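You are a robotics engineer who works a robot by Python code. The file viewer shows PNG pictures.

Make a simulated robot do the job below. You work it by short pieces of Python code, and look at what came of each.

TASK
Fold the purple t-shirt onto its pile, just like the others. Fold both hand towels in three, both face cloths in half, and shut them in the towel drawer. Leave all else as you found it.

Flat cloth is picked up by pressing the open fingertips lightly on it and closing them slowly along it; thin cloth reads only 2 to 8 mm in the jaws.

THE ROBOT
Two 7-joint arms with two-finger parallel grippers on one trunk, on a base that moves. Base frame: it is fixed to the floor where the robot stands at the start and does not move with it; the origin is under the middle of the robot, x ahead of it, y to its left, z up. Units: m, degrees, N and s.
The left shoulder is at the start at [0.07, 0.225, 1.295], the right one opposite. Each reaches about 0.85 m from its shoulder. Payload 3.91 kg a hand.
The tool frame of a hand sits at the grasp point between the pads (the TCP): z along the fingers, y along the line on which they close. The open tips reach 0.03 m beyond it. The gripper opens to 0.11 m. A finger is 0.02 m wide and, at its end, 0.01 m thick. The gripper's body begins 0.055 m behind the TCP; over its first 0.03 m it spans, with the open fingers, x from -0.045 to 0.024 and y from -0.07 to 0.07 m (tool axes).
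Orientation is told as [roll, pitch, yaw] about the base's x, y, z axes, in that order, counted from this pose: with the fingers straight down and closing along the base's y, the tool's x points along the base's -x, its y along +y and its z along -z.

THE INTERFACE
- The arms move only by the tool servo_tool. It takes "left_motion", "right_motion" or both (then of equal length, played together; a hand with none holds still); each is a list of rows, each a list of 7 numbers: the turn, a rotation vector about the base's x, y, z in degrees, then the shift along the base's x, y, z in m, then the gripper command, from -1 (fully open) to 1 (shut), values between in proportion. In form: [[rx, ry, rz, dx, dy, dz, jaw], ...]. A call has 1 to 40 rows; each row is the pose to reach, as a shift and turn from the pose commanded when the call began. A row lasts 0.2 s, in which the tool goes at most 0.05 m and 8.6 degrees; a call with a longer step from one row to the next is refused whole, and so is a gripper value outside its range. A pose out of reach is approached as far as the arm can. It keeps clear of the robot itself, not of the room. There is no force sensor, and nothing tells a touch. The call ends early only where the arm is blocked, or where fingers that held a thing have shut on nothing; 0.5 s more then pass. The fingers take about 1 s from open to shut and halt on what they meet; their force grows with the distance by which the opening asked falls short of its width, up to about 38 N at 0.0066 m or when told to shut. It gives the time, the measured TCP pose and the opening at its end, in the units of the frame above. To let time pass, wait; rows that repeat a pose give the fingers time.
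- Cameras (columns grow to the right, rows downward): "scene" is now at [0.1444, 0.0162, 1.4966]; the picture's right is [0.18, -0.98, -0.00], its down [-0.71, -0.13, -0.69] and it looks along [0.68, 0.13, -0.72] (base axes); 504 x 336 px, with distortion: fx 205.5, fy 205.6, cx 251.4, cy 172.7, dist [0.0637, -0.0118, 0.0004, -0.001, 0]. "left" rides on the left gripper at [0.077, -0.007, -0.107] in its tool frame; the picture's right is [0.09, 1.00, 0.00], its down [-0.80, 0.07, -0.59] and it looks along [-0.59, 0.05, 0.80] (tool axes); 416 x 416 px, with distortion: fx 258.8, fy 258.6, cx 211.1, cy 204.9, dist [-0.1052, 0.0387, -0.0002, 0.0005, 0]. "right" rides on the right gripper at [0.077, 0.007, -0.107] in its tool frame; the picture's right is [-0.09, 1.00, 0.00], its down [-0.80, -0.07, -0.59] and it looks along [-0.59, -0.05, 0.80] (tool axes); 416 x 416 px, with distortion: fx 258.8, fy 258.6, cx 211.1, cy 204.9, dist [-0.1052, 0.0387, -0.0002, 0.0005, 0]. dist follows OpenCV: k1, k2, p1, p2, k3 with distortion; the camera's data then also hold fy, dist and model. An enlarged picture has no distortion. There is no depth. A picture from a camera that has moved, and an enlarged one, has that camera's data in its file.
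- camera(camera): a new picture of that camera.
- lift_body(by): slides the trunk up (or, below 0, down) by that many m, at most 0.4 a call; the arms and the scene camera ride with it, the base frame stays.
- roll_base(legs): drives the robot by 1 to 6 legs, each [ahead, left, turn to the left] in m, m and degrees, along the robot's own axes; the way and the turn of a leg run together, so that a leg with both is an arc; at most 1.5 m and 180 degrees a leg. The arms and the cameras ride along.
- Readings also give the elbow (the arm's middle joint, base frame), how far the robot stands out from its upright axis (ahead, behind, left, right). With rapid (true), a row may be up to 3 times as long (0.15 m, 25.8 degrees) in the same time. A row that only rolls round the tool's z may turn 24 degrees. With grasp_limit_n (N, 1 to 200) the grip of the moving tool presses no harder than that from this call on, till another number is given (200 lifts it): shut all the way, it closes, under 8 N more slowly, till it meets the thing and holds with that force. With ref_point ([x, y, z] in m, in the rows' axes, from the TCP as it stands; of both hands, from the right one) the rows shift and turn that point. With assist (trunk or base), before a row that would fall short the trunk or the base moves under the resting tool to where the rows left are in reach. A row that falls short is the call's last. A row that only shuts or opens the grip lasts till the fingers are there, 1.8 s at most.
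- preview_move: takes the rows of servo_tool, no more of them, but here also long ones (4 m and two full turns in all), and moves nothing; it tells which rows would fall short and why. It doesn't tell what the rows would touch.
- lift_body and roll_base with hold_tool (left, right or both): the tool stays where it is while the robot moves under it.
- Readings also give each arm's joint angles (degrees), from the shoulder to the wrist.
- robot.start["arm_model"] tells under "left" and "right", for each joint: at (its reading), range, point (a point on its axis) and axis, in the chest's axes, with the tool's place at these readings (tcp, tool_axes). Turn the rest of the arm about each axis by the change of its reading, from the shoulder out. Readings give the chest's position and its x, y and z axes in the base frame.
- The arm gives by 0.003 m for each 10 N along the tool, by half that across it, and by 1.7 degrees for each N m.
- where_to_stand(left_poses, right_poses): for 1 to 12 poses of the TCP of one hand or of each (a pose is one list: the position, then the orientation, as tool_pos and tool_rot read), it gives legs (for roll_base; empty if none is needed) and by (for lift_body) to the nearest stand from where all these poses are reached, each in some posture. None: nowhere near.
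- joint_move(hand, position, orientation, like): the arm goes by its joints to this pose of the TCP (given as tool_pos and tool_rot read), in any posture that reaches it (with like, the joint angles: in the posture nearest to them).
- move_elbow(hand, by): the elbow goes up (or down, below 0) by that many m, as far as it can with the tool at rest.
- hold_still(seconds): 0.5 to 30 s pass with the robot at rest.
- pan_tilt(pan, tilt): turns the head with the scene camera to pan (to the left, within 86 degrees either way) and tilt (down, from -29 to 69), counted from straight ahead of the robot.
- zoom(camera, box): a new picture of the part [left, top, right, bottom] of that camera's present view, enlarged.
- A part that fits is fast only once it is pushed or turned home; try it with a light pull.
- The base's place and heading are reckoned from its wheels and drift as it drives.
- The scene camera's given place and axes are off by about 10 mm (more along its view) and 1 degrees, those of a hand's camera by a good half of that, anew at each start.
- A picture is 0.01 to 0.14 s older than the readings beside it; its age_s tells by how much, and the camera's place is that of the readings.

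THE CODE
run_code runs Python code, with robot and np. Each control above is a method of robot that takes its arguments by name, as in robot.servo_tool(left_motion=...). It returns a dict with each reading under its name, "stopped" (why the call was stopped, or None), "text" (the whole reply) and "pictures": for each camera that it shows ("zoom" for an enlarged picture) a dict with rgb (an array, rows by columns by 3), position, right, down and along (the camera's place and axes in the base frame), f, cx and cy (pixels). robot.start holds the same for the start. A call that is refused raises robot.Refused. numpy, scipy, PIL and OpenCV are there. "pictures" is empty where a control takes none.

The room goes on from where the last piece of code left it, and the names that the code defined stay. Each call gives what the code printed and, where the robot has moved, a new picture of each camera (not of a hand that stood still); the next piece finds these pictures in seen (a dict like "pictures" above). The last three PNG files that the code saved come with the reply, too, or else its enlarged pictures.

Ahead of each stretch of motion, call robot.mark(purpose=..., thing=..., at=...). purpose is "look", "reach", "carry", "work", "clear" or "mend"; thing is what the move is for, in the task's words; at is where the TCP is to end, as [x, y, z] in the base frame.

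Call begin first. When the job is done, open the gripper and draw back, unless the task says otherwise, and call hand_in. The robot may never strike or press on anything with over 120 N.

Request:
begin()

```text
The code runs in /workdir/runs/start0.
time_s: 0.0
left_tool_pos: [0.4197, 0.1431, 0.8244]
left_tool_rot: [0.0, 0.0, 0.0]
left_opening: 0.11
left_joint angles: [-4.4, 1.1, -13.2, 101.1, 0.1, -96.4, 13.2]
left_elbow: [0.066, 0.226, 0.995]
right_tool_pos: [0.3552, -0.1198, 0.828]
right_tool_rot: [0.0, 0.1, 0.0]
right_opening: 0.11
right_joint angles: [57.7, 37.3, -91.8, 104.5, -74.4, -30.1, 153.3]
right_elbow: [0.281, -0.391, 1.161]
trunk travel left (down, up): [-0.79, 0.15]
robot x, y, heading: [-0.0015, 0.0003, -0.2]
stands out: [0.46, 0.26, 0.28, 0.46]
chest position: [0.0041, -0.0005, 1.2952]
chest axes: [[1.0, 0.0, -0.0032], [0.0, 1.0, 0.0004], [0.0032, -0.0004, 1.0]]
head pan, tilt: [10.6, 45.9]
at 0 s; pictures: scene, right, left
```

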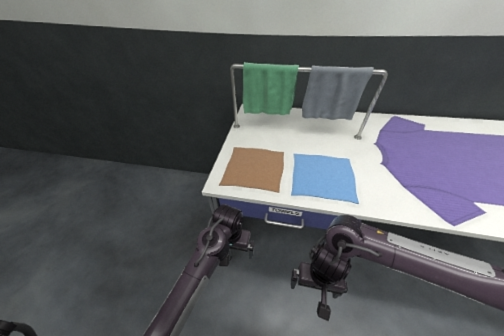

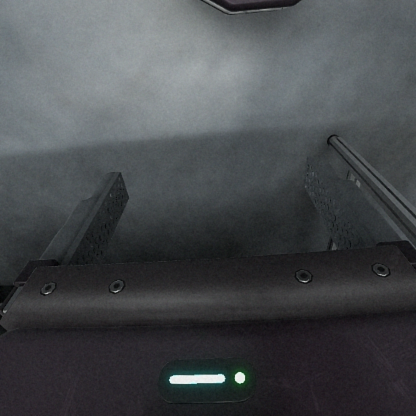

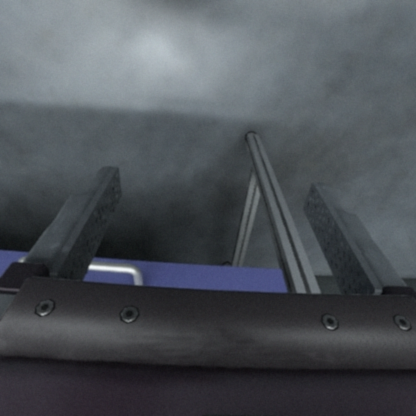

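```python
print(robot.start.keys())
for k,v in robot.start.items():
    if k not in('pictures','text'): print(k,v)
p=robot.start['pictures']['scene']
print({k:v for k,v in p.items() if k!='rgb'})
robot.zoom(camera='scene',box=[190,40,400,250])
robot.zoom(camera='scene',box=[336,80,504,248])
```

```text
dict_keys(['stopped', 'text', 'time_s', 'left_tool_pos', 'left_tool_rot', 'left_opening', 'left_joint angles', 'left_elbow', 'right_tool_pos', 'right_tool_rot', 'right_opening', 'right_joint angles', 'right_elbow', 'trunk travel left (down, up)', 'robot x, y, heading', 'stands out', 'chest position', 'chest axes', 'head pan, tilt', 'pictures', 'arm_model'])
stopped None
time_s 0.0
left_tool_pos [0.4197, 0.1431, 0.8244]
left_tool_rot [0.0, 0.0, 0.0]
left_opening 0.11
left_joint angles [-4.4, 1.1, -13.2, 101.1, 0.1, -96.4, 13.2]
left_elbow [0.066, 0.226, 0.995]
right_tool_pos [0.3552, -0.1198, 0.828]
right_tool_rot [0.0, 0.1, 0.0]
right_opening 0.11
right_joint angles [57.7, 37.3, -91.8, 104.5, -74.4, -30.1, 153.3]
right_elbow [0.281, -0.391, 1.161]
trunk travel left (down, up) [-0.79, 0.15]
robot x, y, heading [-0.0015, 0.0003, -0.2]
stands out [0.46, 0.26, 0.28, 0.46]
chest position [0.0041, -0.0005, 1.2952]
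chest axes [[1.0, 0.0, -0.0032], [0.0, 1.0, 0.0004], [0.0032, -0.0004, 1.0]]
head pan, tilt [10.6, 45.9]
arm_model {'left': {'at': [-4.44, 1.07, -13.22, 101.1, 0.06, -96.35, 13.19], 'range': [[-66.0, 170.0], [-23.0, 147.0], [-147.0, 147.0], [2.0, 144.0], [-84.0, 84.0], [-115.0, 115.0], [-172.0, 172.0]], 'point': [[0.0659, 0.1555, 0.0003], [0.0659, 0.2255, 0.0003], [0.0592, 0.2271, -0.0894], [0.063, 0.2264, -0.3003], [0.3408, 0.1609, -0.2869], [0.4133, 0.1439, -0.2781], [0.4136, 0.1439, -0.3331]], 'axis': [[0.0, -1.0, 0.0004], [0.9972, 0.0, -0.0743], [0.0743, -0.0182, 0.9971], [-0.2294, -0.9733, -0.0007], [-0.114, 0.0261, 0.9931], [-0.2284, -0.9736, -0.0006], [-0.0063, 0.0009, 1.0]], 'slides': [False, False, False, False, False, False, False], 'tcp': [0.4145, 0.1437, -0.4681], 'tool_axes': [[-1.0, 0.0003, -0.0063], [0.0003, 1.0, -0.0009], [0.0063, -0.0009, -1.0]]}, 'right': {'at': [57.67, 37.32, -91.8, 104.49, -74.36, -30.06, 153.33], 'range': [[-66.0, 170.0], [-23.0, 147.0], [-147.0, 147.0], [2.0, 144.0], [-84.0, 84.0], [-115.0, 115.0], [-172.0, 172.0]], 'point': [[0.0659, -0.1545, 0.0005], [0.0659, -0.2245, 0.0005], [0.1265, -0.2791, -0.0376], [0.2778, -0.3905, -0.1334], [0.3823, -0.1358, -0.2095], [0.349, -0.119, -0.2746], [0.3493, -0.119, -0.3296]], 'axis': [[0.0, -1.0, 0.0004], [-0.532, -0.0003, -0.8467], [0.6734, -0.6064, -0.4229], [0.5479, 0.0253, 0.8362], [0.7761, -0.3884, -0.4968], [0.4483, 0.8939, 0.0016], [0.0049, -0.0006, -1.0]], 'slides': [False, False, False, False, False, False, False], 'tcp': [0.35, -0.1191, -0.4646], 'tool_axes': [[-1.0, -0.0007, -0.0049], [-0.0007, 1.0, -0.0007], [0.0049, -0.0006, -1.0]]}}
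{'position': array([0.1444, 0.0162, 1.4966]), 'right': array([ 0.1838, -0.983 , -0.001 ]), 'down': array([-0.7079, -0.1317, -0.694 ]), 'along': array([ 0.682 ,  0.1282, -0.72  ]), 'f': 205.5, 'cx': 251.4, 'cy': 172.7, 'fy': 205.6, 'dist': array([ 0.0637, -0.0118,  0.0004, -0.001 ,  0.    ]), 'model': 'radial', 'age_s': 0.097}
at 0 s; pictures: 002_zoom.png, 003_zoom.png
```

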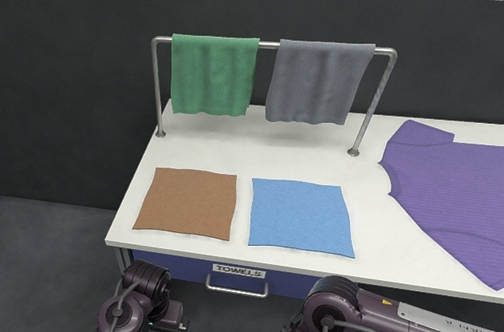

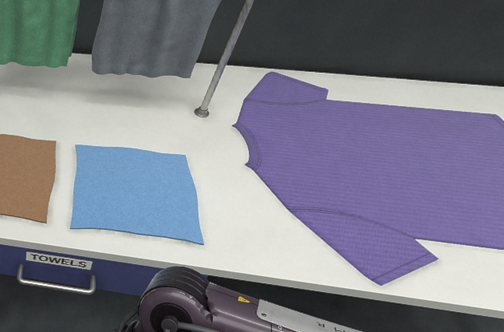

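```python
robot.mark(purpose='look',thing='purple t-shirt and its pile',at=[0.3552,-0.1198,0.828])
r=robot.pan_tilt(pan=-40,tilt=38)
print(r['text'])
S0=robot.start['pictures']['scene']
```

```text
time_s: 1.6
left_tool_pos: [0.4194, 0.143, 0.8241]
left_tool_rot: [0.0, 0.1, 0.0]
left_opening: 0.11
left_joint angles: [-4.5, 1.1, -13.3, 101.1, 0.1, -96.4, 13.2]
left_elbow: [0.066, 0.226, 0.995]
right_tool_pos: [0.355, -0.1197, 0.8277]
right_tool_rot: [0.0, 0.1, 0.0]
right_opening: 0.11
right_joint angles: [57.6, 37.3, -91.8, 104.4, -74.3, -30.0, 153.3]
right_elbow: [0.281, -0.391, 1.161]
trunk travel left (down, up): [-0.79, 0.15]
robot x, y, heading: [-0.0015, 0.0003, -0.2]
stands out: [0.46, 0.26, 0.28, 0.46]
chest position: [0.0041, -0.0006, 1.2952]
chest axes: [[1.0, 0.0, -0.0032], [0.0, 1.0, 0.0004], [0.0032, -0.0004, 1.0]]
head pan, tilt: [-40.0, 38.1]
at 2 s; pictures: scene
```

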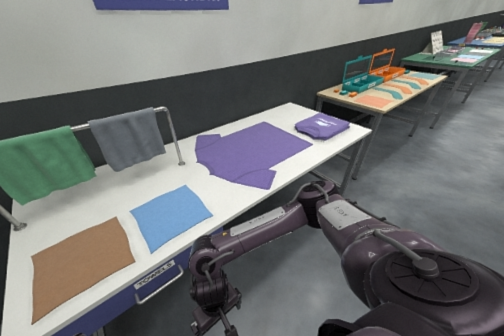

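```python
S1=seen['scene']
print({k:v for k,v in S1.items() if k!='rgb'})
z1=robot.zoom(camera='scene',box=[280,95,370,155])['pictures']['zoom']
z2=robot.zoom(camera='scene',box=[180,95,330,195])['pictures']['zoom']
z3=robot.zoom(camera='scene',box=[0,90,210,230])['pictures']['zoom']
print({k:v for k,v in z1.items() if k!='rgb'})
```

```text
{'position': array([ 0.13  , -0.0638,  1.5096]), 'right': array([-0.6432, -0.7657,  0.0017]), 'down': array([-0.4745,  0.3968, -0.7857]), 'along': array([ 0.6009, -0.5062, -0.6186]), 'f': 205.5, 'cx': 251.4, 'cy': 172.7, 'fy': 205.6, 'dist': array([ 0.0637, -0.0118,  0.0004, -0.001 ,  0.    ]), 'model': 'radial', 'age_s': 0.087}
{'position': array([ 0.13  , -0.0638,  1.5096]), 'right': array([-0.6432, -0.7657,  0.0017]), 'down': array([-0.4745,  0.3968, -0.7857]), 'along': array([ 0.6009, -0.5062, -0.6186]), 'f': 1145.4, 'cx': -152.0, 'cy': 428.8, 'age_s': 0.087}
at 2 s; pictures: 006_zoom.png, 007_zoom.png, 008_zoom.png
```

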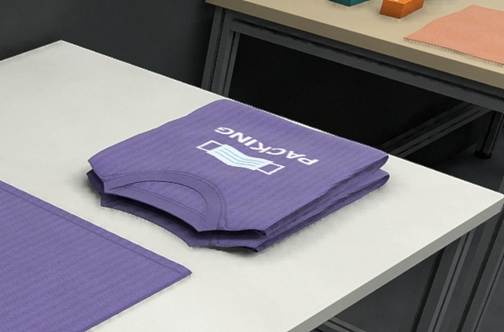

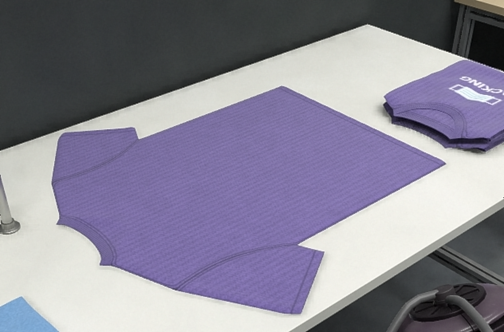

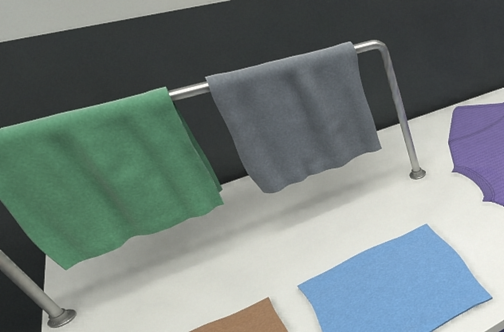

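```python
import cv2, os
from PIL import Image
from scipy.spatial.transform import Rotation as Rot
np.set_printoptions(precision=4,suppress=True,linewidth=160)
def K_of(p):
    return np.array([[p['f'],0,p['cx']],[0,p.get('fy',p['f']),p['cy']],[0,0,1.]]), np.array(p.get('dist',np.zeros(5)),float)
def Rc(p): return np.array([p['right'],p['down'],p['along']],float)
def ray(p,u,v):
    K,d=K_of(p)
    x=cv2.undistortPointsIter(np.array([[[u,v]]],float),K,d,None,None,(3,50,1e-9))[0,0]
    r=Rc(p).T@np.array([x[0],x[1],1.]); return np.array(p['position'],float), r/np.linalg.norm(r)
def onz(p,u,v,z):
    o,r=ray(p,u,v); return o+r*(z-o[2])/r[2]
def onx(p,u,v,x):
    o,r=ray(p,u,v); return o+r*(x-o[0])/r[0]
def proj(p,P):
    P=np.atleast_2d(np.array(P,float)); K,d=K_of(p)
    c=(P-np.array(p['position']))@Rc(p).T
    x=c[:,0]/c[:,2]; y=c[:,1]/c[:,2]; r2=x*x+y*y
    k=1+d[0]*r2+d[1]*r2**2+d[4]*r2**3
    xd=x*k+2*d[2]*x*y+d[3]*(r2+2*x*x); yd=y*k+d[2]*(r2+2*y*y)+2*d[3]*x*y
    out=np.stack([K[0,0]*xd+K[0,2],K[1,1]*yd+K[1,2]],1)
    out[(c[:,2]<=0)|(r2>3.5)]=-1e4
    return out
def tri(obs):
    A=np.zeros((3,3));b=np.zeros(3);rs=[]
    for p,u,v in obs:
        o,r=ray(p,u,v);M=np.eye(3)-np.outer(r,r);A+=M;b+=M@o;rs.append((o,M))
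    X=np.linalg.solve(A,b); return X,[float(np.linalg.norm(M@(X-o))) for o,M in rs]
def ortho(p,z,xr,yr,res=0.002,name=None,grid=0.05):
    xs=np.arange(xr[1],xr[0],-res); ys=np.arange(yr[1],yr[0],-res)
    Y,X=np.meshgrid(ys,xs)
    uv=proj(p,np.stack([X.ravel(),Y.ravel(),np.full(X.size,z)],1)).astype(np.float32)
    im=cv2.remap(np.ascontiguousarray(p['rgb']),uv[:,0].reshape(X.shape),uv[:,1].reshape(X.shape),cv2.INTER_CUBIC)
    if grid:
        im=im.copy(); ov=im.copy()
        for gx in np.arange(np.ceil(xr[0]/grid)*grid,xr[1],grid):
            j=int(round((xr[1]-gx)/res)); cv2.line(ov,(0,j),(im.shape[1],j),(255,255,0),1)
        for gy in np.arange(np.ceil(yr[0]/grid)*grid,yr[1],grid):
            i=int(round((yr[1]-gy)/res)); cv2.line(ov,(i,0),(i,im.shape[0]),(255,255,0),1)
        im=cv2.addWeighted(ov,0.3,im,0.7,0)
        for gx in np.arange(np.ceil(xr[0]/grid)*grid,xr[1],grid):
            j=int(round((xr[1]-gx)/res)); cv2.putText(im,'%.2f'%gx,(0,j),0,0.33,(255,0,0),1)
        for k,gy in enumerate(np.arange(np.ceil(yr[0]/grid)*grid,yr[1],grid)):
            i=int(round((yr[1]-gy)/res)); cv2.putText(im,'%.2f'%gy,(i-12,10+10*(k%2)),0,0.33,(255,0,0),1)
    if name: Image.fromarray(im).save(name)
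    return im
def big(p,name,s=2,box=None):
    im=p['rgb']
    if box: im=im[box[1]:box[3],box[0]:box[2]]
    Image.fromarray(cv2.resize(im,None,fx=s,fy=s,interpolation=cv2.INTER_CUBIC)).save(name)
robot.mark(purpose='look',thing='notice above the table',at=[0.3552,-0.1198,0.828])
r=robot.pan_tilt(pan=-22,tilt=12)
S2=r['pictures']['scene']
```

```text
Traceback (most recent call last):
  File "code4", line 55, in <module>
    S2=r['pictures']['scene']
       ~~~~~~~~~~~~~^^^^^^^^^
KeyError: 'scene'
at 3 s; pictures: scene
```

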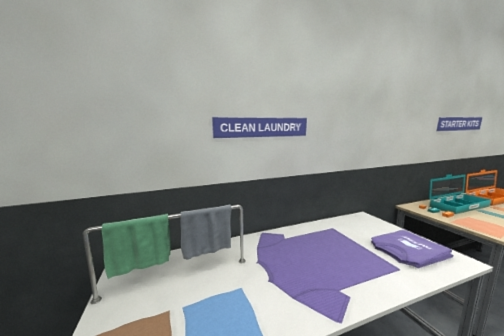

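```python
S2=seen['scene']
big(S0,'a.png',4,[190,40,420,250]); big(S1,'b.png',4,[0,90,260,336]); L0=robot.start['pictures']['left']; big(L0,'c.png',2)
print({k:v for k,v in L0.items() if k!='rgb'})
print({k:v for k,v in S2.items() if k!='rgb'})
```

```text
{'position': array([0.3429, 0.1353, 0.9297]), 'right': array([-0.0876,  0.9961, -0.0015]), 'down': array([0.8014, 0.0714, 0.5939]), 'along': array([ 0.5917,  0.0508, -0.8046]), 'f': 258.8, 'cx': 211.1, 'cy': 204.9, 'fy': 258.6, 'dist': array([-0.1052,  0.0387, -0.0002,  0.0005,  0.    ]), 'model': 'radial', 'age_s': 0.085}
{'position': array([ 0.1551, -0.0413,  1.5571]), 'right': array([-0.376 , -0.9266,  0.0008]), 'down': array([-0.1968,  0.079 , -0.9773]), 'along': array([ 0.9055, -0.3676, -0.2121]), 'f': 205.5, 'cx': 251.4, 'cy': 172.7, 'fy': 205.6, 'dist': array([ 0.0637, -0.0118,  0.0004, -0.001 ,  0.    ]), 'model': 'radial', 'age_s': 0.087}
at 3 s; pictures: a.png, b.png, c.png
```

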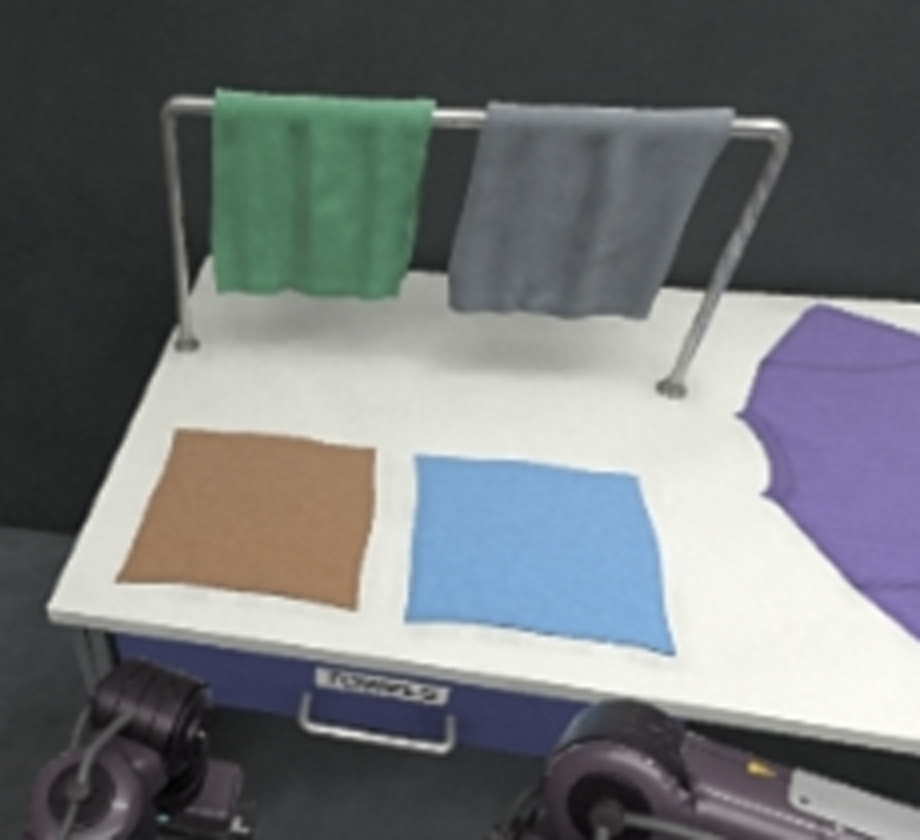

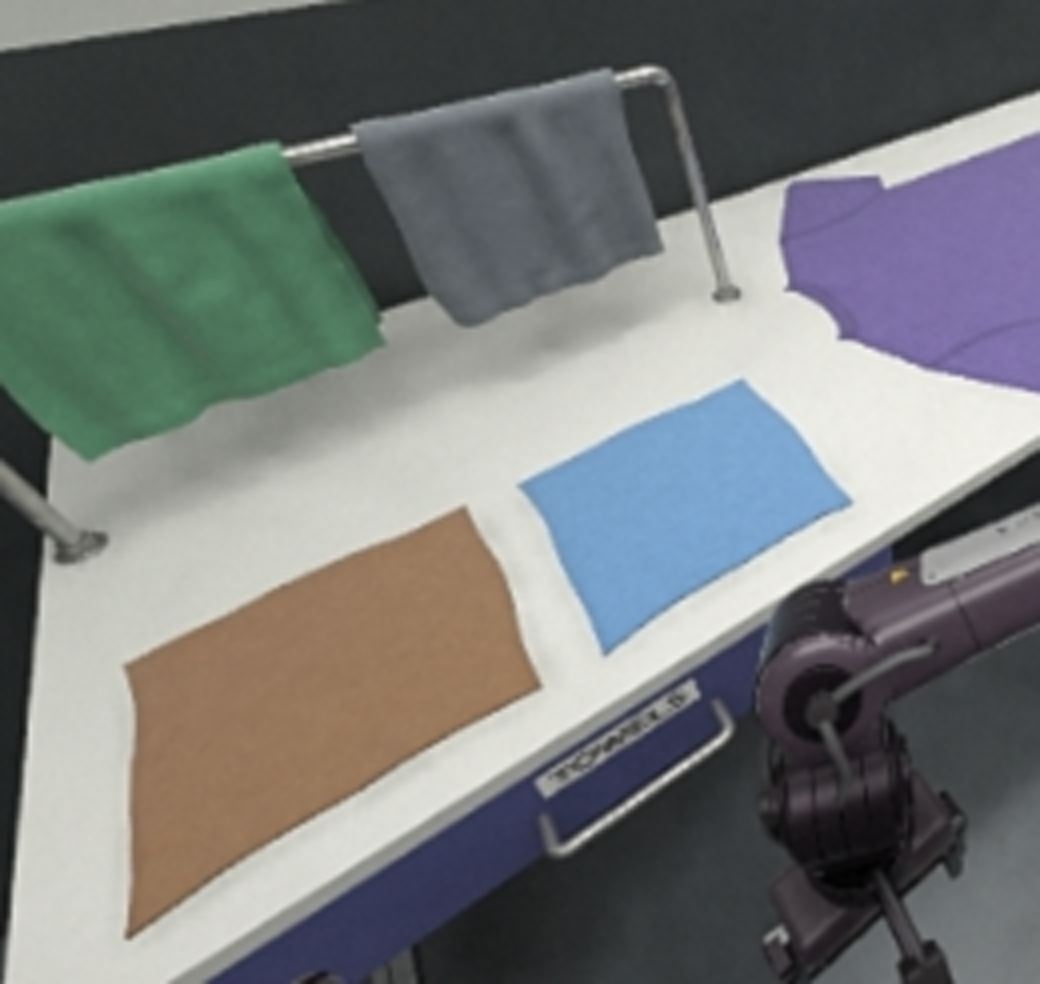

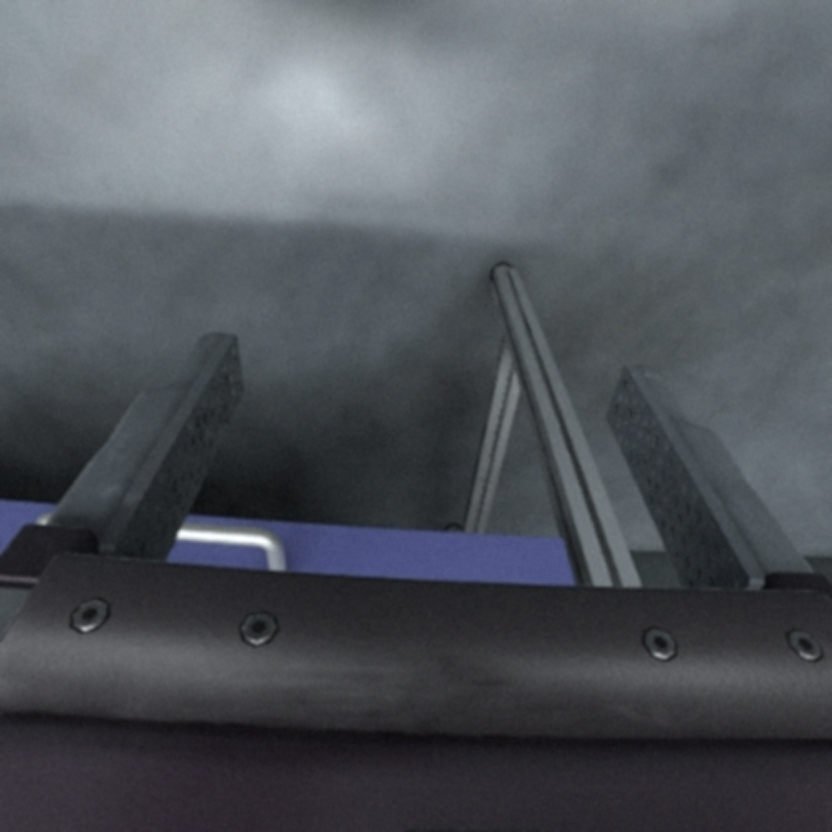

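```python
def a0(u,v): return (S0,190+(u+.5)/4-.5,40+(v+.5)/4-.5)
def b1(u,v): return (S1,(u+.5)/4-.5,90+(v+.5)/4-.5)
def c0(u,v): return (L0,(u+.5)/2-.5,(v+.5)/2-.5)
pairs={'brFL':((176,429),(125,665)),'brFR':((376,449),(466,506)),'brNL':((117,581),(128,939)),'brNR':((357,609),(541,686)),
'blFL':((416,455),(520,484)),'blFR':((637,476),(742,379)),'blNL':((405,622),(607,655)),'blNR':((676,655),(852,502)),
'postL':((187,345),(80,547)),'postR':((671,389),(727,294)),'hL':((305,727),(556,852)),'hR':((447,749),(728,733)),
'greenTR':((434,101),(279,143)),'greyTL':((489,103),(354,125)),'greyTR':((734,108),(611,69)),'greyBR':((650,319),(663,249)),'greenBL':((217,293),(90,461)),'greenBR':((399,297),(385,343))}
for k,(a,b) in pairs.items(): print(k,*tri([a0(*a),b1(*b)]))
print('handle',tri([a0(305,727),c0(272,541)]))
print('leg foot',onz(*c0(502,270),0))
print('far leg foot',onz(*c0(452,530),0))
```

```text
brFL [0.9995 0.2762 0.7711] [0.006737354330036271, 0.006737354330036167]
brFR [1.0194 0.0008 0.7602] [0.007448441929319934, 0.007448441929319868]
brNL [0.7265 0.2801 0.7626] [0.00586123481969628, 0.005861234819696251]
brNR [0.7331 0.0011 0.765 ] [0.006693789535010144, 0.006693789535010045]
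blFL [ 1.0203 -0.0537  0.7565] [0.007921815212455188, 0.007921815212455163]
blFR [ 1.0003 -0.3269  0.7799] [0.008141000756768933, 0.008141000756768775]
blNL [ 0.7412 -0.0547  0.7441] [0.006805483066454306, 0.0068054830664543335]
blNR [ 0.7188 -0.3259  0.7841] [0.006537229970885389, 0.006537229970885396]
postL [1.2134 0.3116 0.7632] [0.007176975601249696, 0.007176975601249787]
postR [ 1.2019 -0.3989  0.7768] [0.009105512945794036, 0.00910551294579422]
hL [0.6263 0.0419 0.6819] [0.004145614695825536, 0.0041456146958254465]
hR [ 0.6399 -0.1171  0.6596] [0.005954196578068391, 0.005954196578068618]
greenTR [ 1.2555 -0.0111  1.1171] [0.009099846149119113, 0.00909984614911896]
greyTL [ 1.2666 -0.077   1.115 ] [0.008554676900420123, 0.00855467690041991]
greyTR [ 1.2173 -0.3372  1.1355] [0.010524402937557817, 0.010524402937557372]
greyBR [ 1.1565 -0.3188  0.9106] [0.006991446525366413, 0.006991446525366673]
greenBL [1.2446 0.2676 0.8391] [0.007808138745367004, 0.007808138745366894]
greenBR [ 1.1933 -0.0027  0.8902] [0.0074620713901534935, 0.007462071390153248]
handle (array([0.6267, 0.049 , 0.699 ]), [0.008904581897005945, 0.008904581897005971])
leg foot [0.6875 0.3134 0.    ]
far leg foot [1.4217 0.3085 0.    ]
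at 3 s; pictures: none, as the robot has not moved
```

```python
from scipy.optimize import least_squares
def corr(p,w,t=np.zeros(3)):
    q=dict(p); R=Rc(p); R2=Rot.from_rotvec(w).as_matrix()@R
    q['right'],q['down'],q['along']=R2; q['position']=np.array(p['position'])+R.T@t; return q
sift=cv2.SIFT_create(contrastThreshold=0.01)
def feats(p,s=3):
    g=cv2.resize(cv2.cvtColor(p['rgb'],cv2.COLOR_RGB2GRAY),None,fx=s,fy=s,interpolation=cv2.INTER_CUBIC)
    k,d=sift.detectAndCompute(g,None); return (np.array([x.pt for x in k])+.5)/s-.5,d
def match(p,q):
    a,da=feats(p);b,db=feats(q)
    m=cv2.BFMatcher().knnMatch(da,db,k=2)
    return [(a[x.queryIdx],b[x.trainIdx]) for x,y in m if x.distance<0.75*y.distance]
obs=[]
for p,q in((S0,S1),(S1,S2),(S0,S2)):
    for a,b in match(p,q):
        X,e=tri([(p,*a),(q,*b)])
        if e[0]<0.03 and np.linalg.norm(X-p['position'])>0.3 and (X-p['position'])@p['along']>0: obs.append((p,a,q,b))
print(len(obs))
flat=['brFL','brFR','brNL','brNR','blFL','blFR','blNL','blNR']
def res(x):
    w,t,z=x[:3],x[3:6],x[6]; out=[]
    for p,a,q,b in obs:
        o1,r1=ray(corr(p,w,t),*a);o2,r2=ray(corr(q,w,t),*b)
        n=np.cross(o2-o1,r1+r2);n/=np.linalg.norm(n); out.append((r1-r2)@n*205/0.5)
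    for k in flat:
        A=a0(*pairs[k][0]);B=b1(*pairs[k][1])
        P=onz(corr(S0,w,t),A[1],A[2],z); out+=list((proj(corr(S1,w,t),P)[0]-B[1:])/0.4)
    return np.r_[out,w/0.015,t/0.008]
s=least_squares(res,np.r_[np.zeros(6),0.76],loss='soft_l1')
print(np.degrees(s.x[:3]),s.x[3:],np.median(abs(s.fun)), np.sqrt(np.diag(np.linalg.inv(s.jac.T@s.jac))))
WS,TS=s.x[:3],s.x[3:6]
def cs(p): return corr(p,WS,TS)
ZT=s.x[6]
ortho(cs(S0),ZT,(0.55,1.6),(-1.2,0.5),0.0016,'a.png',0.1); _=ortho(cs(S1),ZT,(0.55,1.6),(-2.1,-0.3),0.0016,'b.png',0.1)
```

```text
255
[-0.0319  0.7829 -0.4302] [-0.0007 -0.0044 -0.0012  0.7214] 0.6761380368063102 [0.0014 0.0015 0.0005 0.0008 0.003  0.0079 0.0645]
at 3 s; pictures: a.png, b.png
```

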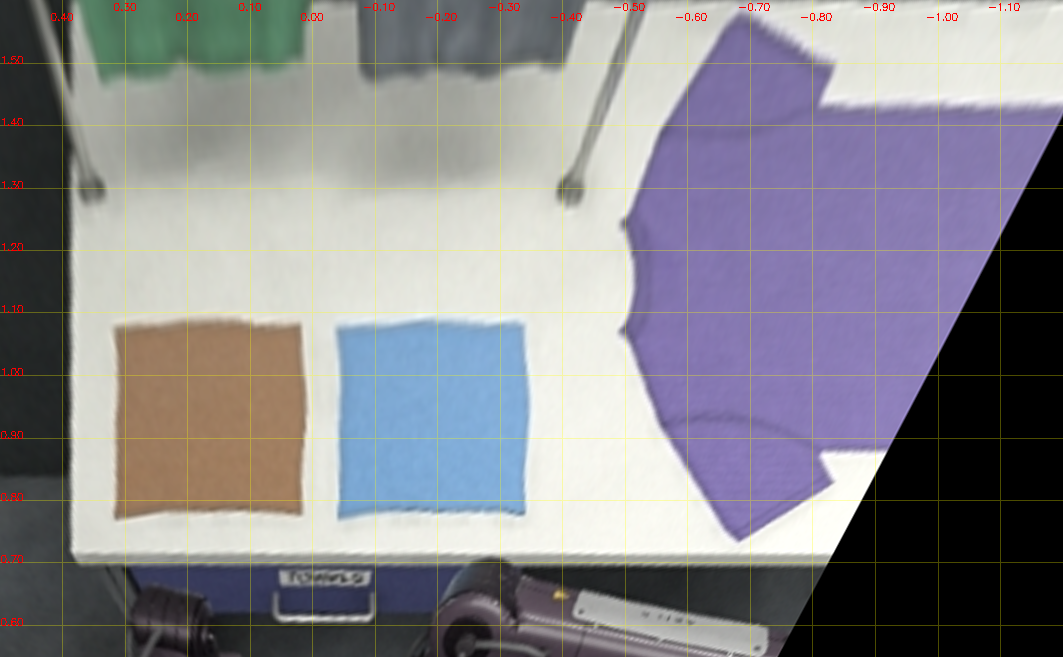

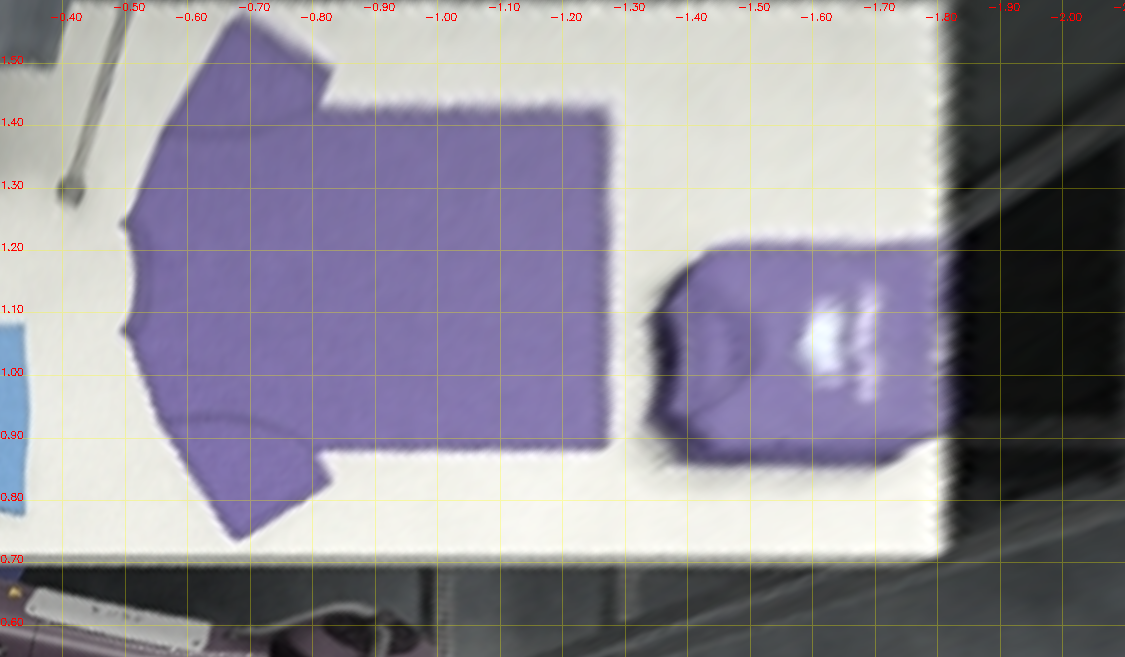

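```python
def a0c(u,v): return (cs(S0),190+(u+.5)/4-.5,40+(v+.5)/4-.5)
def b1c(u,v): return (cs(S1),(u+.5)/4-.5,90+(v+.5)/4-.5)
print('handle',tri([a0c(305,727),c0(272,541)]))
for k,(a,b) in pairs.items(): print(k,*tri([a0c(*a),b1c(*b)]))
for x in (1.0,1.1,1.2,1.3,1.4,1.5):
  for pitch in (0,-30,-50):
    try:
        r=robot.where_to_stand(left_poses=[[x,-0.65,0.79,0,pitch,0]])
        print(x,pitch,r['text'].replace('\n',' | ')[:200])
    except Exception as e: print(x,pitch,e)
```

```text
handle (array([0.6178, 0.0579, 0.7106]), [0.0021680219781774713, 0.0021680219781774314])
brFL [1.0664 0.3133 0.7288] [0.000369752593016201, 0.00036975259301640117]
brFR [1.0909 0.018  0.712 ] [0.00029279713135968357, 0.00029279713135961554]
brNL [0.769  0.3138 0.7239] [0.0006612042040155628, 0.0006612042040152887]
brNR [0.7782 0.0164 0.7218] [0.0008779805000831819, 0.0008779805000829126]
blFL [ 1.0962 -0.0407  0.704 ] [0.0006266227001004296, 0.0006266227001004173]
blFR [ 1.079  -0.3372  0.7229] [0.0003691881360281147, 0.0003691881360281838]
blNL [ 0.7882 -0.0429  0.6977] [0.0007330390931236532, 0.0007330390931237118]
blNR [ 0.7658 -0.3336  0.7364] [0.00011238582310292913, 0.00011238582310280601]
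postL [1.3013 0.3543 0.718 ] [0.00022857702432350018, 0.00022857702432371754]
postR [ 1.3105 -0.4183  0.7108] [7.200983112659678e-05, 7.200983112635611e-05]
hL [0.6555 0.0591 0.6479] [0.0016636369770829656, 0.0016636369770828654]
hR [ 0.6785 -0.1087  0.6096] [0.00031169699297576794, 0.000311696992975817]
greenTR [1.3507 0.0017 1.0943] [0.0015759343751064645, 0.0015759343751066278]
greyTL [ 1.3563 -0.0693  1.0933] [0.0007875419807313745, 0.0007875419807313831]
greyTR [ 1.3295 -0.3567  1.1032] [0.0024890722702444203, 0.0024890722702445647]
greyBR [ 1.2308 -0.3247  0.8751] [0.0012054517751395421, 0.0012054517751396915]
greenBL [1.3391 0.3071 0.7969] [0.0003758553643882613, 0.00037585536438806494]
greenBR [1.2733 0.0132 0.8549] [0.00020357358589061347, 0.00020357358589049844]
1.0 0 legs: [[0.525, -0.525, 0.0], [0.0, 0.0, -15.0]] | by: -0.1
1.0 -30 legs: [[0.45, -0.6, 0.0]] | by: -0.1
1.0 -50 legs: [[0.45, -0.6, 0.0]] | by: -0.1
1.1 0 legs: [[0.675, -0.6, 0.0]] | by: -0.1
1.1 -30 legs: [[0.525, -0.6, 0.0]] | by: -0.2
1.1 -50 legs: [[0.525, -0.6, 0.0]] | by: -0.1
1.2 0 legs: [[0.675, -0.675, 0.0]] | by: -0.2
1.2 -30 legs: [[0.675, -0.6, 0.0]] | by: -0.1
1.2 -50 legs: [[0.6, -0.6, 0.0]] | by: -0.2
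1.3 0 legs: [[0.6, -0.75, 0.0], [0.0, 0.0, -30.0]] | by: -0.2
1.3 -30 legs: [[0.675, -0.675, 0.0]] | by: -0.2
1.3 -50 legs: [[0.675, -0.6, 0.0]] | by: -0.2
1.4 0 legs: None | by: None
1.4 -30 legs: [[0.6, -0.75, 0.0], [0.0, 0.0, -30.0]] | by: -0.2
1.4 -50 legs: [[0.6, -0.675, 0.0], [0.0, 0.0, -30.0]] | by: -0.2
1.5 0 legs: None | by: None
1.5 -30 legs: None | by: None
1.5 -50 legs: [[0.6, -0.75, 0.0], [0.0, 0.0, -30.0]] | by: -0.2
at 3 s; pictures: scene
```

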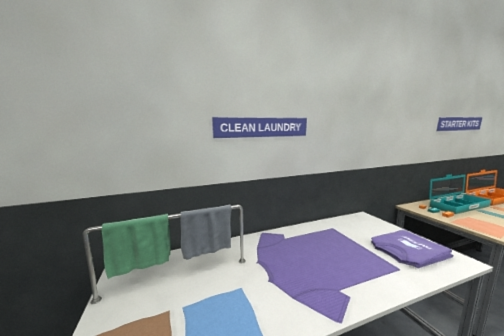

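```python
robot.mark(purpose='look',thing='room between base and table',at=[0.3552,-0.1198,0.828])
r=robot.pan_tilt(pan=0,tilt=68)
S3=robot.camera(camera='scene')['pictures']['scene']; big(S3,'a.png',2)
print({k:v for k,v in S3.items() if k!='rgb'})
```

```text
{'position': array([ 0.1174, -0.0007,  1.4668]), 'right': array([-0.0014, -1.    , -0.0004]), 'down': array([-0.9278,  0.0014, -0.3732]), 'along': array([ 0.3732, -0.0002, -0.9278]), 'f': 205.5, 'cx': 251.4, 'cy': 172.7, 'fy': 205.6, 'dist': array([ 0.0637, -0.0118,  0.0004, -0.001 ,  0.    ]), 'model': 'radial', 'age_s': 0.07}
at 5 s; pictures: scene, a.png
```

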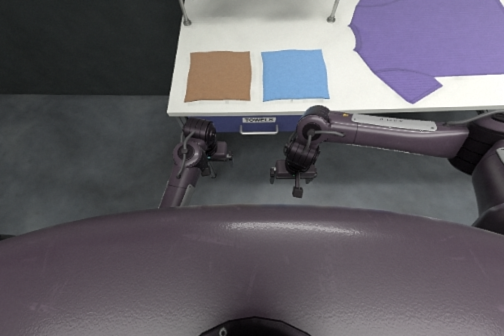

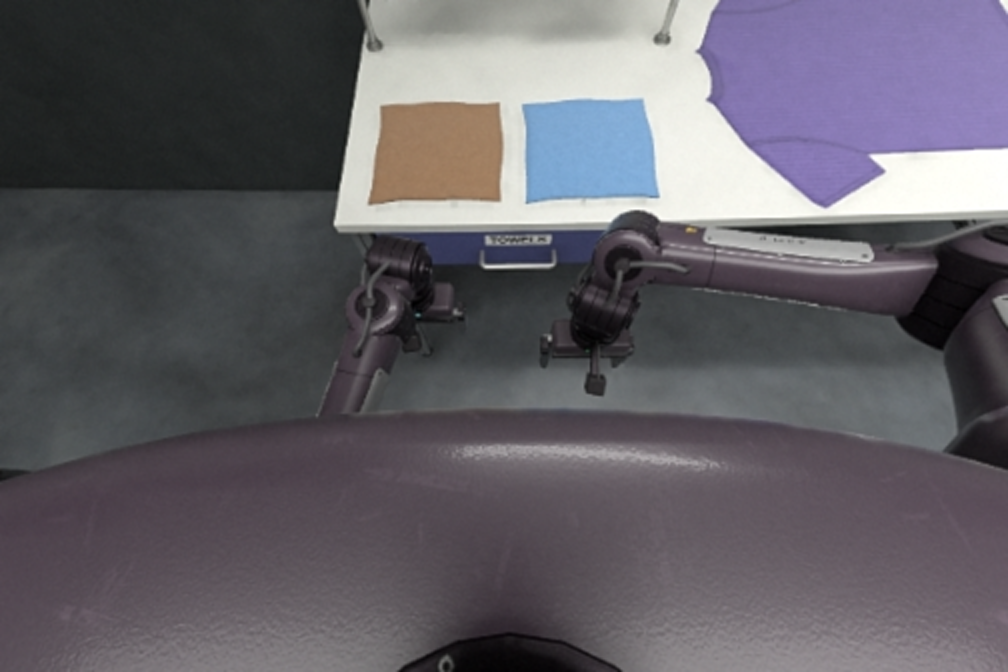

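```python
R0=robot.start['pictures']['right']
for z in (0.0,0.1,0.2,0.3): print(z,onz(R0,233,13,z),onz(R0,290,7,z),onz(R0,203,0,z))
big(R0,'a.png',4,[150,0,350,60])
for x in (1.2,1.3,1.4,1.5,1.7):
    r=robot.where_to_stand(right_poses=[[x,-0.25,0.79,0,0,0]])
    print(x,r['text'].replace('\n',' | ')[:200])
print(onz(cs(S3),170,112,0.79),onz(cs(S3),480,108,0.79), onz(cs(S3),80,94,0))
```

```text
0.0 [ 0.2583 -0.046   0.    ] [0.2556 0.1241 0.    ] [ 0.2183 -0.1323  0.    ]
0.1 [ 0.2605 -0.0531  0.1   ] [0.2581 0.0988 0.1   ] [ 0.2247 -0.1301  0.1   ]
0.2 [ 0.2627 -0.0601  0.2   ] [0.2606 0.0736 0.2   ] [ 0.2312 -0.128   0.2   ]
0.3 [ 0.2649 -0.0672  0.3   ] [0.2631 0.0483 0.3   ] [ 0.2377 -0.1258  0.3   ]
1.2 legs: [[0.6, 0.0, 0.0], [0.0, 0.0, 15.0]] | by: -0.1
1.3 legs: [[0.6, -0.075, 0.0], [0.0, 0.0, 30.0]] | by: -0.2
1.4 legs: None | by: None
1.5 legs: None | by: None
1.7 legs: None | by: None
[0.6604 0.3353 0.79  ] [ 0.6489 -0.8507  0.79  ] [1.4759 1.5283 0.    ]
at 5 s; pictures: scene, a.png
```

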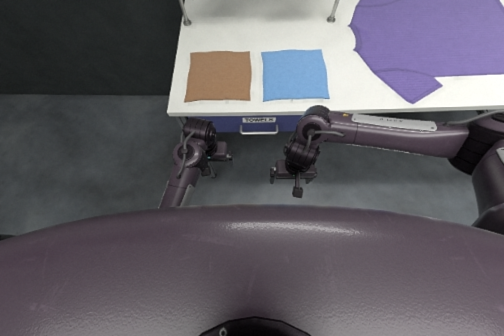

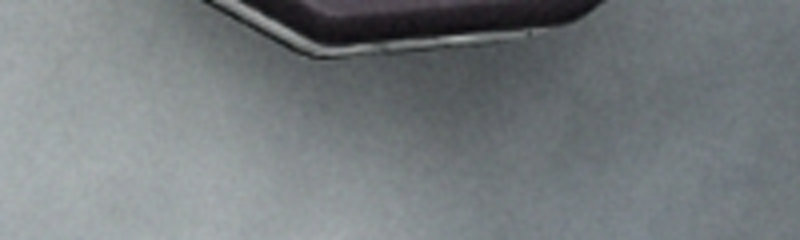

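```python
from scipy.spatial.transform import Slerp
from scipy.interpolate import PchipInterpolator, CubicSpline
R00=np.diag([-1.,1,-1])
def E(r=0,p=0,y=0): return Rot.from_euler('xyz',[r,p,y],degrees=True)
ST={}; CMD={}; JAW={'left':-1.,'right':-1.}
def jw(w): return float(np.clip(1-2*w/0.11,-1,1))
def upd(r,sync=()):
    ST.update({k:v for k,v in r.items() if k not in('pictures',)})
    for h in sync: CMD[h]=(np.array(r[h+'_tool_pos']),E(*r[h+'_tool_rot']))
    return r
BOTH=('left','right')
def show(r=None):
    r=r or ST
    print('t',r['time_s'],'stopped',r['stopped'],'base',r['robot x, y, heading'],'chest',r['chest position'])
    for h in BOTH: print(' ',h,r[h+'_tool_pos'],r[h+'_tool_rot'],'open',r[h+'_opening'],'q',r[h+'_joint angles'],'elb',r[h+'_elbow'],'err',np.array(r[h+'_tool_pos'])-CMD[h][0])
def rows_of(h,seq):
    p0,R0_=CMD[h]
    return [[*map(float,np.degrees((R*R0_.inv()).as_rotvec())),*map(float,np.array(p)-p0),float(j)] for p,R,j in seq]
def play(left=None,right=None,preview=False,**kw):
    S={h:list(s) for h,s in(('left',left),('right',right)) if s is not None}
    n=max(len(s) for s in S.values())
    for h in S: S[h]+= [S[h][-1]]*(n-len(S[h]))
    if preview:
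        idx=np.unique(np.linspace(0,n-1,min(n,40)).round().astype(int))
        r=robot.preview_move(**{h+'_motion':rows_of(h,[S[h][i] for i in idx]) for h in S}); print(r['text']); return r
    for i in range(0,n,40):
        r=robot.servo_tool(**{h+'_motion':rows_of(h,S[h][i:i+40]) for h in S},**kw); upd(r)
        for h in S:
            p,R,j=S[h][i:i+40][-1]; CMD[h]=(np.array(p,float),R); JAW[h]=j
        if r['stopped'] or 'short' in r['text']:
            print('!!',r['text']); upd(r,S.keys()); r['bad']=True; break
    return r
def ease(n,a=0.25):
    t=np.arange(1,n+1)/n
    if a==0: return t
    v=1/(1-a)
    return np.where(t<a,v*t*t/(2*a),np.where(t>1-a,1-v*(1-t)**2/(2*a),v*(t-a/2)))
def curve(h,wps,start=None):
    # wps: (pos,rot or None,jaw or None); smooth curve with chord-length parameter
    p0,R0_,j0=start or (*CMD[h],JAW[h])
    P=[np.array(p0,float)];Rs=[R0_];J=[j0]
    for p,R,j in wps:
        P.append(np.array(p,float) if p is not None else P[-1]);Rs.append(R if R is not None else Rs[-1]);J.append(J[-1] if j is None else j)
    d=[max(np.linalg.norm(P[i+1]-P[i]),(Rs[i+1]*Rs[i].inv()).magnitude()*0.3,1e-3) for i in range(len(P)-1)]
    s=np.r_[0,np.cumsum(d)];L=s[-1];s/=L
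    fp=PchipInterpolator(s,np.array(P));fr=Slerp(s,Rot.concatenate(Rs))
    return (lambda t:(fp(t),fr(float(np.clip(t,0,1))),float(np.interp(t,s,J)))),L
def ok(h,seq,start=None):
    p,R=(start or CMD[h])[:2]
    for q,Q,j in seq:
        if np.linalg.norm(q-p)>0.0495 or np.degrees((Q*R.inv()).magnitude())>8.5: return False
        p,R=q,Q
    return True
def sample(F,n,a=0.25):
    while True:
        S={h:[f(t) for t in ease(n,a)] for h,f in F.items()}
        if all(ok(h,S[h]) for h in S): return S
        n+=1
def go(left=None,right=None,v=0.2,preview=False,a=0.25,**kw):
    C={h:curve(h,w) for h,w in(('left',left),('right',right)) if w is not None}
    n=max(2,int(np.ceil(max(c[1] for c in C.values())/v/0.2)))
    return play(**sample({h:c[0] for h,c in C.items()},n,a),preview=preview,**kw)
def roll(x,y,hd=0,**kw):
    bx,by,bh=ST['robot x, y, heading']; d=np.array([x-bx,y-by]); dh=hd-bh
    if abs(dh)<1: dh=0
    a=np.radians(bh+dh/2); k=1 if dh==0 else np.radians(dh/2)/np.sin(np.radians(dh/2))
    leg=[float(k*(d[0]*np.cos(a)+d[1]*np.sin(a))),float(k*(-d[0]*np.sin(a)+d[1]*np.cos(a))),float(dh)]
    r=robot.roll_base(legs=[leg],**kw); upd(r,BOTH)
    if r['stopped']: print('!!',r['text'])
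    return r
def snap(c): return robot.camera(camera=c)['pictures'][c]
def zm(c,box): return robot.zoom(camera=c,box=box)['pictures']['zoom']
upd(r if 'left_tool_pos' in r else robot.camera(camera='scene'))
upd(robot.camera(camera='scene'),BOTH)
robot.mark(purpose='reach',thing='purple t-shirt',at=[0.66,-0.6,0.97])
go(left=[([0.30,0.28,0.97],E(0,0,-90),jw(0.04))],right=[([0.30,-0.28,0.97],E(0,0,90),jw(0.04))]); show()
roll(0.36,-0.87); upd(robot.pan_tilt(pan=0,tilt=50)); show()
```

```text
Traceback (most recent call last):
  File "code11", line 75, in <module>
    upd(robot.camera(camera='scene'),BOTH)
    ~~~^^^^^^^^^^^^^^^^^^^^^^^^^^^^^^^^^^^
  File "code11", line 10, in upd
    for h in sync: CMD[h]=(np.array(r[h+'_tool_pos']),E(*r[h+'_tool_rot']))
                                    ~^^^^^^^^^^^^^^^
KeyError: 'left_tool_pos'
at 5 s; pictures: none, as the robot has not moved
```

```python
upd(robot.pan_tilt(pan=0,tilt=50),BOTH)
robot.mark(purpose='reach',thing='purple t-shirt',at=[0.66,-0.6,0.97])
go(left=[([0.30,0.28,0.97],E(0,0,-90),jw(0.04))],right=[([0.30,-0.28,0.97],E(0,0,90),jw(0.04))]); show()
if ST['left_tool_pos'][2]>0.95 and ST['right_tool_pos'][2]>0.95:
    roll(0.36,-0.87); show()
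```

```text
!! time_s: 8.4
left_tool_pos: [0.4128, 0.1498, 0.8317]
left_tool_rot: [0.1, 0.2, -4.3]
left_opening: 0.103
left_joint angles: [-5.8, -1.6, -7.1, 103.2, -17.7, -98.0, 20.1]
left_elbow: [0.059, 0.214, 0.995]
left hand out of reach, approached as far as the arm can: row 3 (row 3: the arm would meet the robot's body; short by 0.014 m and 5.0 degrees)
right_tool_pos: [0.3491, -0.1366, 0.8437]
right_tool_rot: [0.2, 0.3, 9.6]
right_opening: 0.103
right_joint angles: [59.4, 41.3, -91.9, 109.0, -75.5, -28.6, 144.7]
right_elbow: [0.275, -0.408, 1.173]
left joints allow a turn about the tool's z of: [0.0, -220.0]
right joints allow a turn about the tool's z of: [30.0, -330.0]
trunk travel left (down, up): [-0.79, 0.15]
robot x, y, heading: [-0.0015, 0.0003, -0.2]
stands out: [0.46, 0.26, 0.28, 0.47]
chest position: [0.0041, -0.0007, 1.295]
chest axes: [[1.0, 0.0, -0.0031], [0.0, 1.0, 0.0005], [0.0031, -0.0005, 1.0]]
head pan, tilt: [-0.1, 50.0]
t 8.4 stopped None base [-0.0015, 0.0003, -0.2] chest [0.0041, -0.0007, 1.295]
  left [0.4128, 0.1498, 0.8317] [0.1, 0.2, -4.3] open 0.103 q [-5.8, -1.6, -7.1, 103.2, -17.7, -98.0, 20.1] elb [0.059, 0.214, 0.995] err [0. 0. 0.]
  right [0.3491, -0.1366, 0.8437] [0.2, 0.3, 9.6] open 0.103 q [59.4, 41.3, -91.9, 109.0, -75.5, -28.6, 144.7] elb [0.275, -0.408, 1.173] err [0. 0. 0.]
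at 8 s; pictures: scene, right, left
```

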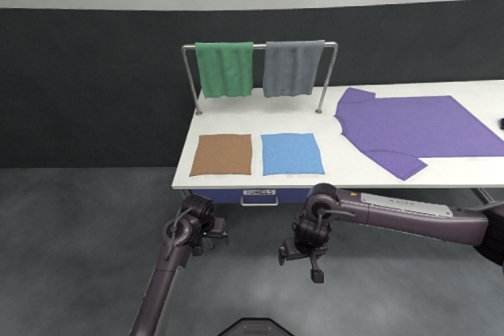

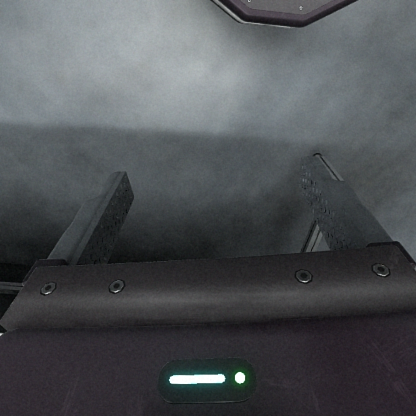

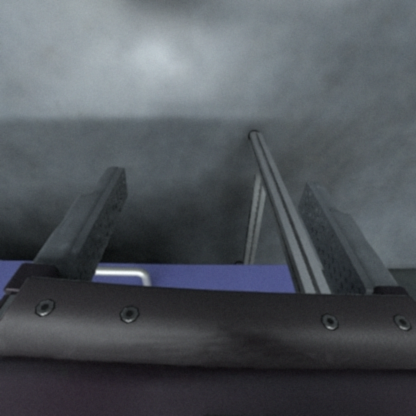

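```python
AM=robot.start['arm_model']
def fk(h,q):
    m=AM[h];R=np.eye(3);t=np.zeros(3);pts=[]
    for i in range(7):
        a=np.array(m['axis'][i]);p=np.array(m['point'][i]);pts.append(R@p+t)
        Ri=Rot.from_rotvec(a/np.linalg.norm(a)*np.radians(q[i]-m['at'][i])).as_matrix()
        t=t+R@(p-Ri@p);R=R@Ri
    return R@np.array(m['tcp'])+t, Rot.from_matrix(R@np.array(m['tool_axes']).T@R00), np.array(pts)
def ik(h,p,R,q0,chest=None,hd=0,elb=None):
    c=np.array(chest if chest is not None else ST['chest position']);Rb=E(0,0,hd)
    pl=Rb.inv().apply(np.array(p)-c);Rl=Rb.inv()*R
    rg=np.array(AM[h]['range'],float);q0=np.clip(q0,rg[:,0]+1,rg[:,1]-1)
    def f(q):
        a,b,pts=fk(h,q)
        return np.r_[(a-pl)*1000,np.degrees((b*Rl.inv()).as_rotvec())*3,(q-q0)*0.01,[] if elb is None else [(abs(pts[3][1])-elb)*30]]
    s=least_squares(f,q0,bounds=(rg[:,0],rg[:,1]))
    return s.x,float(np.linalg.norm(s.fun[:6])),Rb.apply(fk(h,s.x)[2][3])+c
for h in BOTH:
    a,b,pts=fk(h,ST[h+'_joint angles']);print(a+ST['chest position'],b.as_euler('xyz',degrees=True))
for elb in (0.3,0.35,0.4,0.45):
    print(elb,ik('left',[0.34,0.28,0.97],E(0,0,-90),[20,30,-40,110,-50,-70,0],elb=elb))
    print(elb,ik('right',[0.34,-0.28,0.97],E(0,0,90),ST['right_joint angles'],elb=elb))
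go(left=[([0.36,0.28,0.97],E(0,0,-90),jw(0.04))],right=[([0.34,-0.28,0.97],E(0,0,90),jw(0.04))],preview=True)
```

```text
[0.4117 0.1498 0.8346] [ 0.117  -0.1969 -4.3494]
[ 0.348  -0.1367  0.8463] [-0.0128 -0.0856  9.671 ]
0.3 (array([ 73.0814,  73.5314, -85.1034, 127.5581, -84.    , -10.5344,  53.2845]), 0.11925556306544892, array([0.1702, 0.5068, 1.2668]))
0.3 (array([ 126.4168,   62.8857, -147.    ,  129.7919,  -62.0587,   -2.1094,   58.309 ]), 0.2705798588172426, array([ 0.1976, -0.4872,  1.3694]))
0.35 (array([ 73.0396,  73.5437, -85.0582, 127.5626, -84.    , -10.5389,  53.2734]), 0.0874272670845174, array([0.1702, 0.5068, 1.2668]))
0.35 (array([ 126.4231,   62.9298, -147.    ,  129.7996,  -62.0648,   -2.1221,   58.2807]), 0.19936613687538665, array([ 0.1974, -0.4873,  1.3693]))
0.4 (array([ 72.9979,  73.556 , -85.013 , 127.567 , -84.    , -10.5433,  53.2623]), 0.05593679801524193, array([0.1701, 0.5068, 1.2667]))
0.4 (array([ 126.4295,   62.9738, -147.    ,  129.8072,  -62.0709,   -2.1347,   58.2524]), 0.12831443953869695, array([ 0.1973, -0.4874,  1.3692]))
0.45 (array([ 72.9561,  73.5682, -84.9678, 127.5715, -84.    , -10.5477,  53.2512]), 0.025779456423892826, array([0.17  , 0.5068, 1.2667]))
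0.45 (array([ 126.4358,   63.0177, -147.    ,  129.8149,  -62.077 ,   -2.1474,   58.2242]), 0.05746886249829295, array([ 0.1971, -0.4876,  1.3691]))
left hand would fall short: row 3, 4, 5, 6, 7, 8, 9, 10, 11, 12, 13, 14 (row 3: the arm would meet the robot's body; short by 0.013 m and 6.0 degrees; another posture of the arm reaches the last pose; with assist the robot looks for a place from which the rows are in reach)
at 8 s; pictures: scene
```

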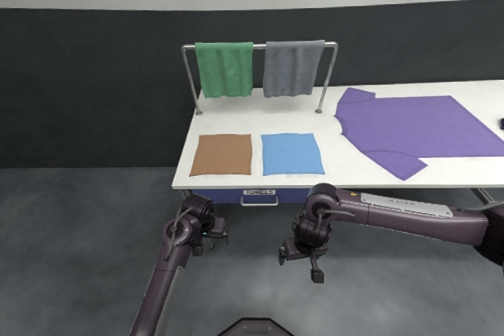

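```python
def jm(h,p,rpy,like):
    r=robot.joint_move(hand=h,position=[float(x) for x in p],orientation=[float(x) for x in rpy],like=[float(x) for x in like]); upd(r,[h])
    if r['stopped']: print('!!',r['text'])
    return r
def pv(S):
    n=max(len(s) for s in S.values())
    idx=np.unique(np.linspace(0,n-1,min(n,40)).round().astype(int))
    t=robot.preview_move(**{h+'_motion':rows_of(h,[S[h][min(i,len(S[h])-1)] for i in idx]) for h in S})['text']
    return t
_play=play
def play(left=None,right=None,preview=False,check=True,**kw):
    S={h:list(s) for h,s in(('left',left),('right',right)) if s is not None}
    if check or preview:
        t=pv(S)
        if preview: print(t); return
        if 'fall short' in t: raise RuntimeError(t)
    r=_play(**S,**kw)
    if r.get('bad'): show(); raise RuntimeError('move ended early')
    return r
q,e,el=ik('left',[0.33,0.28,0.92],E(0,0,-90),[65,60,-100,115,-70,-15,55]);print(q,e,el)
robot.mark(purpose='reach',thing='purple t-shirt',at=[0.69,-0.59,0.92])
jm('left',[0.33,0.28,0.92],[0,0,-90],q)
go(left=[(None,None,jw(0.04))],right=[([0.33,-0.28,0.92],E(0,0,90),jw(0.04))]); show()
if ST['left_tool_pos'][2]>0.9 and ST['right_tool_pos'][2]>0.9:
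    roll(0.34,-0.87); show()
```

```text
[ 72.2304  72.9075 -95.3094 124.8011 -74.3955 -16.7163  49.8452] 0.0007350525741784375 [0.1716 0.5056 1.261 ]
t 15.7 stopped None base [-0.0015, 0.0003, -0.2] chest [0.0038, -0.0, 1.2947]
  left [0.3303, 0.2794, 0.9201] [0.1, -0.1, -90.2] open 0.0401 q [69.1, 73.5, -91.6, 125.6, -75.2, -17.4, 49.7] elb [0.168, 0.507, 1.257] err [ 0.0006 -0.0003  0.0001]
  right [0.3297, -0.2795, 0.9201] [-0.1, -0.1, 90.1] open 0.0401 q [73.6, 73.4, -96.6, 125.8, -73.9, -16.9, 50.1] elb [0.17, -0.507, 1.263] err [-0.0003  0.0005  0.0001]
t 20.7 stopped None base [0.3626, -0.8516, 1.7] chest [0.3662, -0.8484, 1.2947]
  left [0.6846, -0.5597, 0.92] [0.2, -0.1, -88.6] open 0.0401 q [69.1, 73.6, -91.5, 125.6, -75.2, -17.4, 49.6] elb [0.516, -0.338, 1.257] err [0. 0. 0.]
  right [0.7, -1.1188, 0.9205] [-0.2, 0.0, 91.7] open 0.0401 q [73.6, 73.4, -96.6, 125.8, -73.9, -16.9, 50.1] elb [0.547, -1.351, 1.263] err [0. 0. 0.]
at 21 s; pictures: scene, right, left
```

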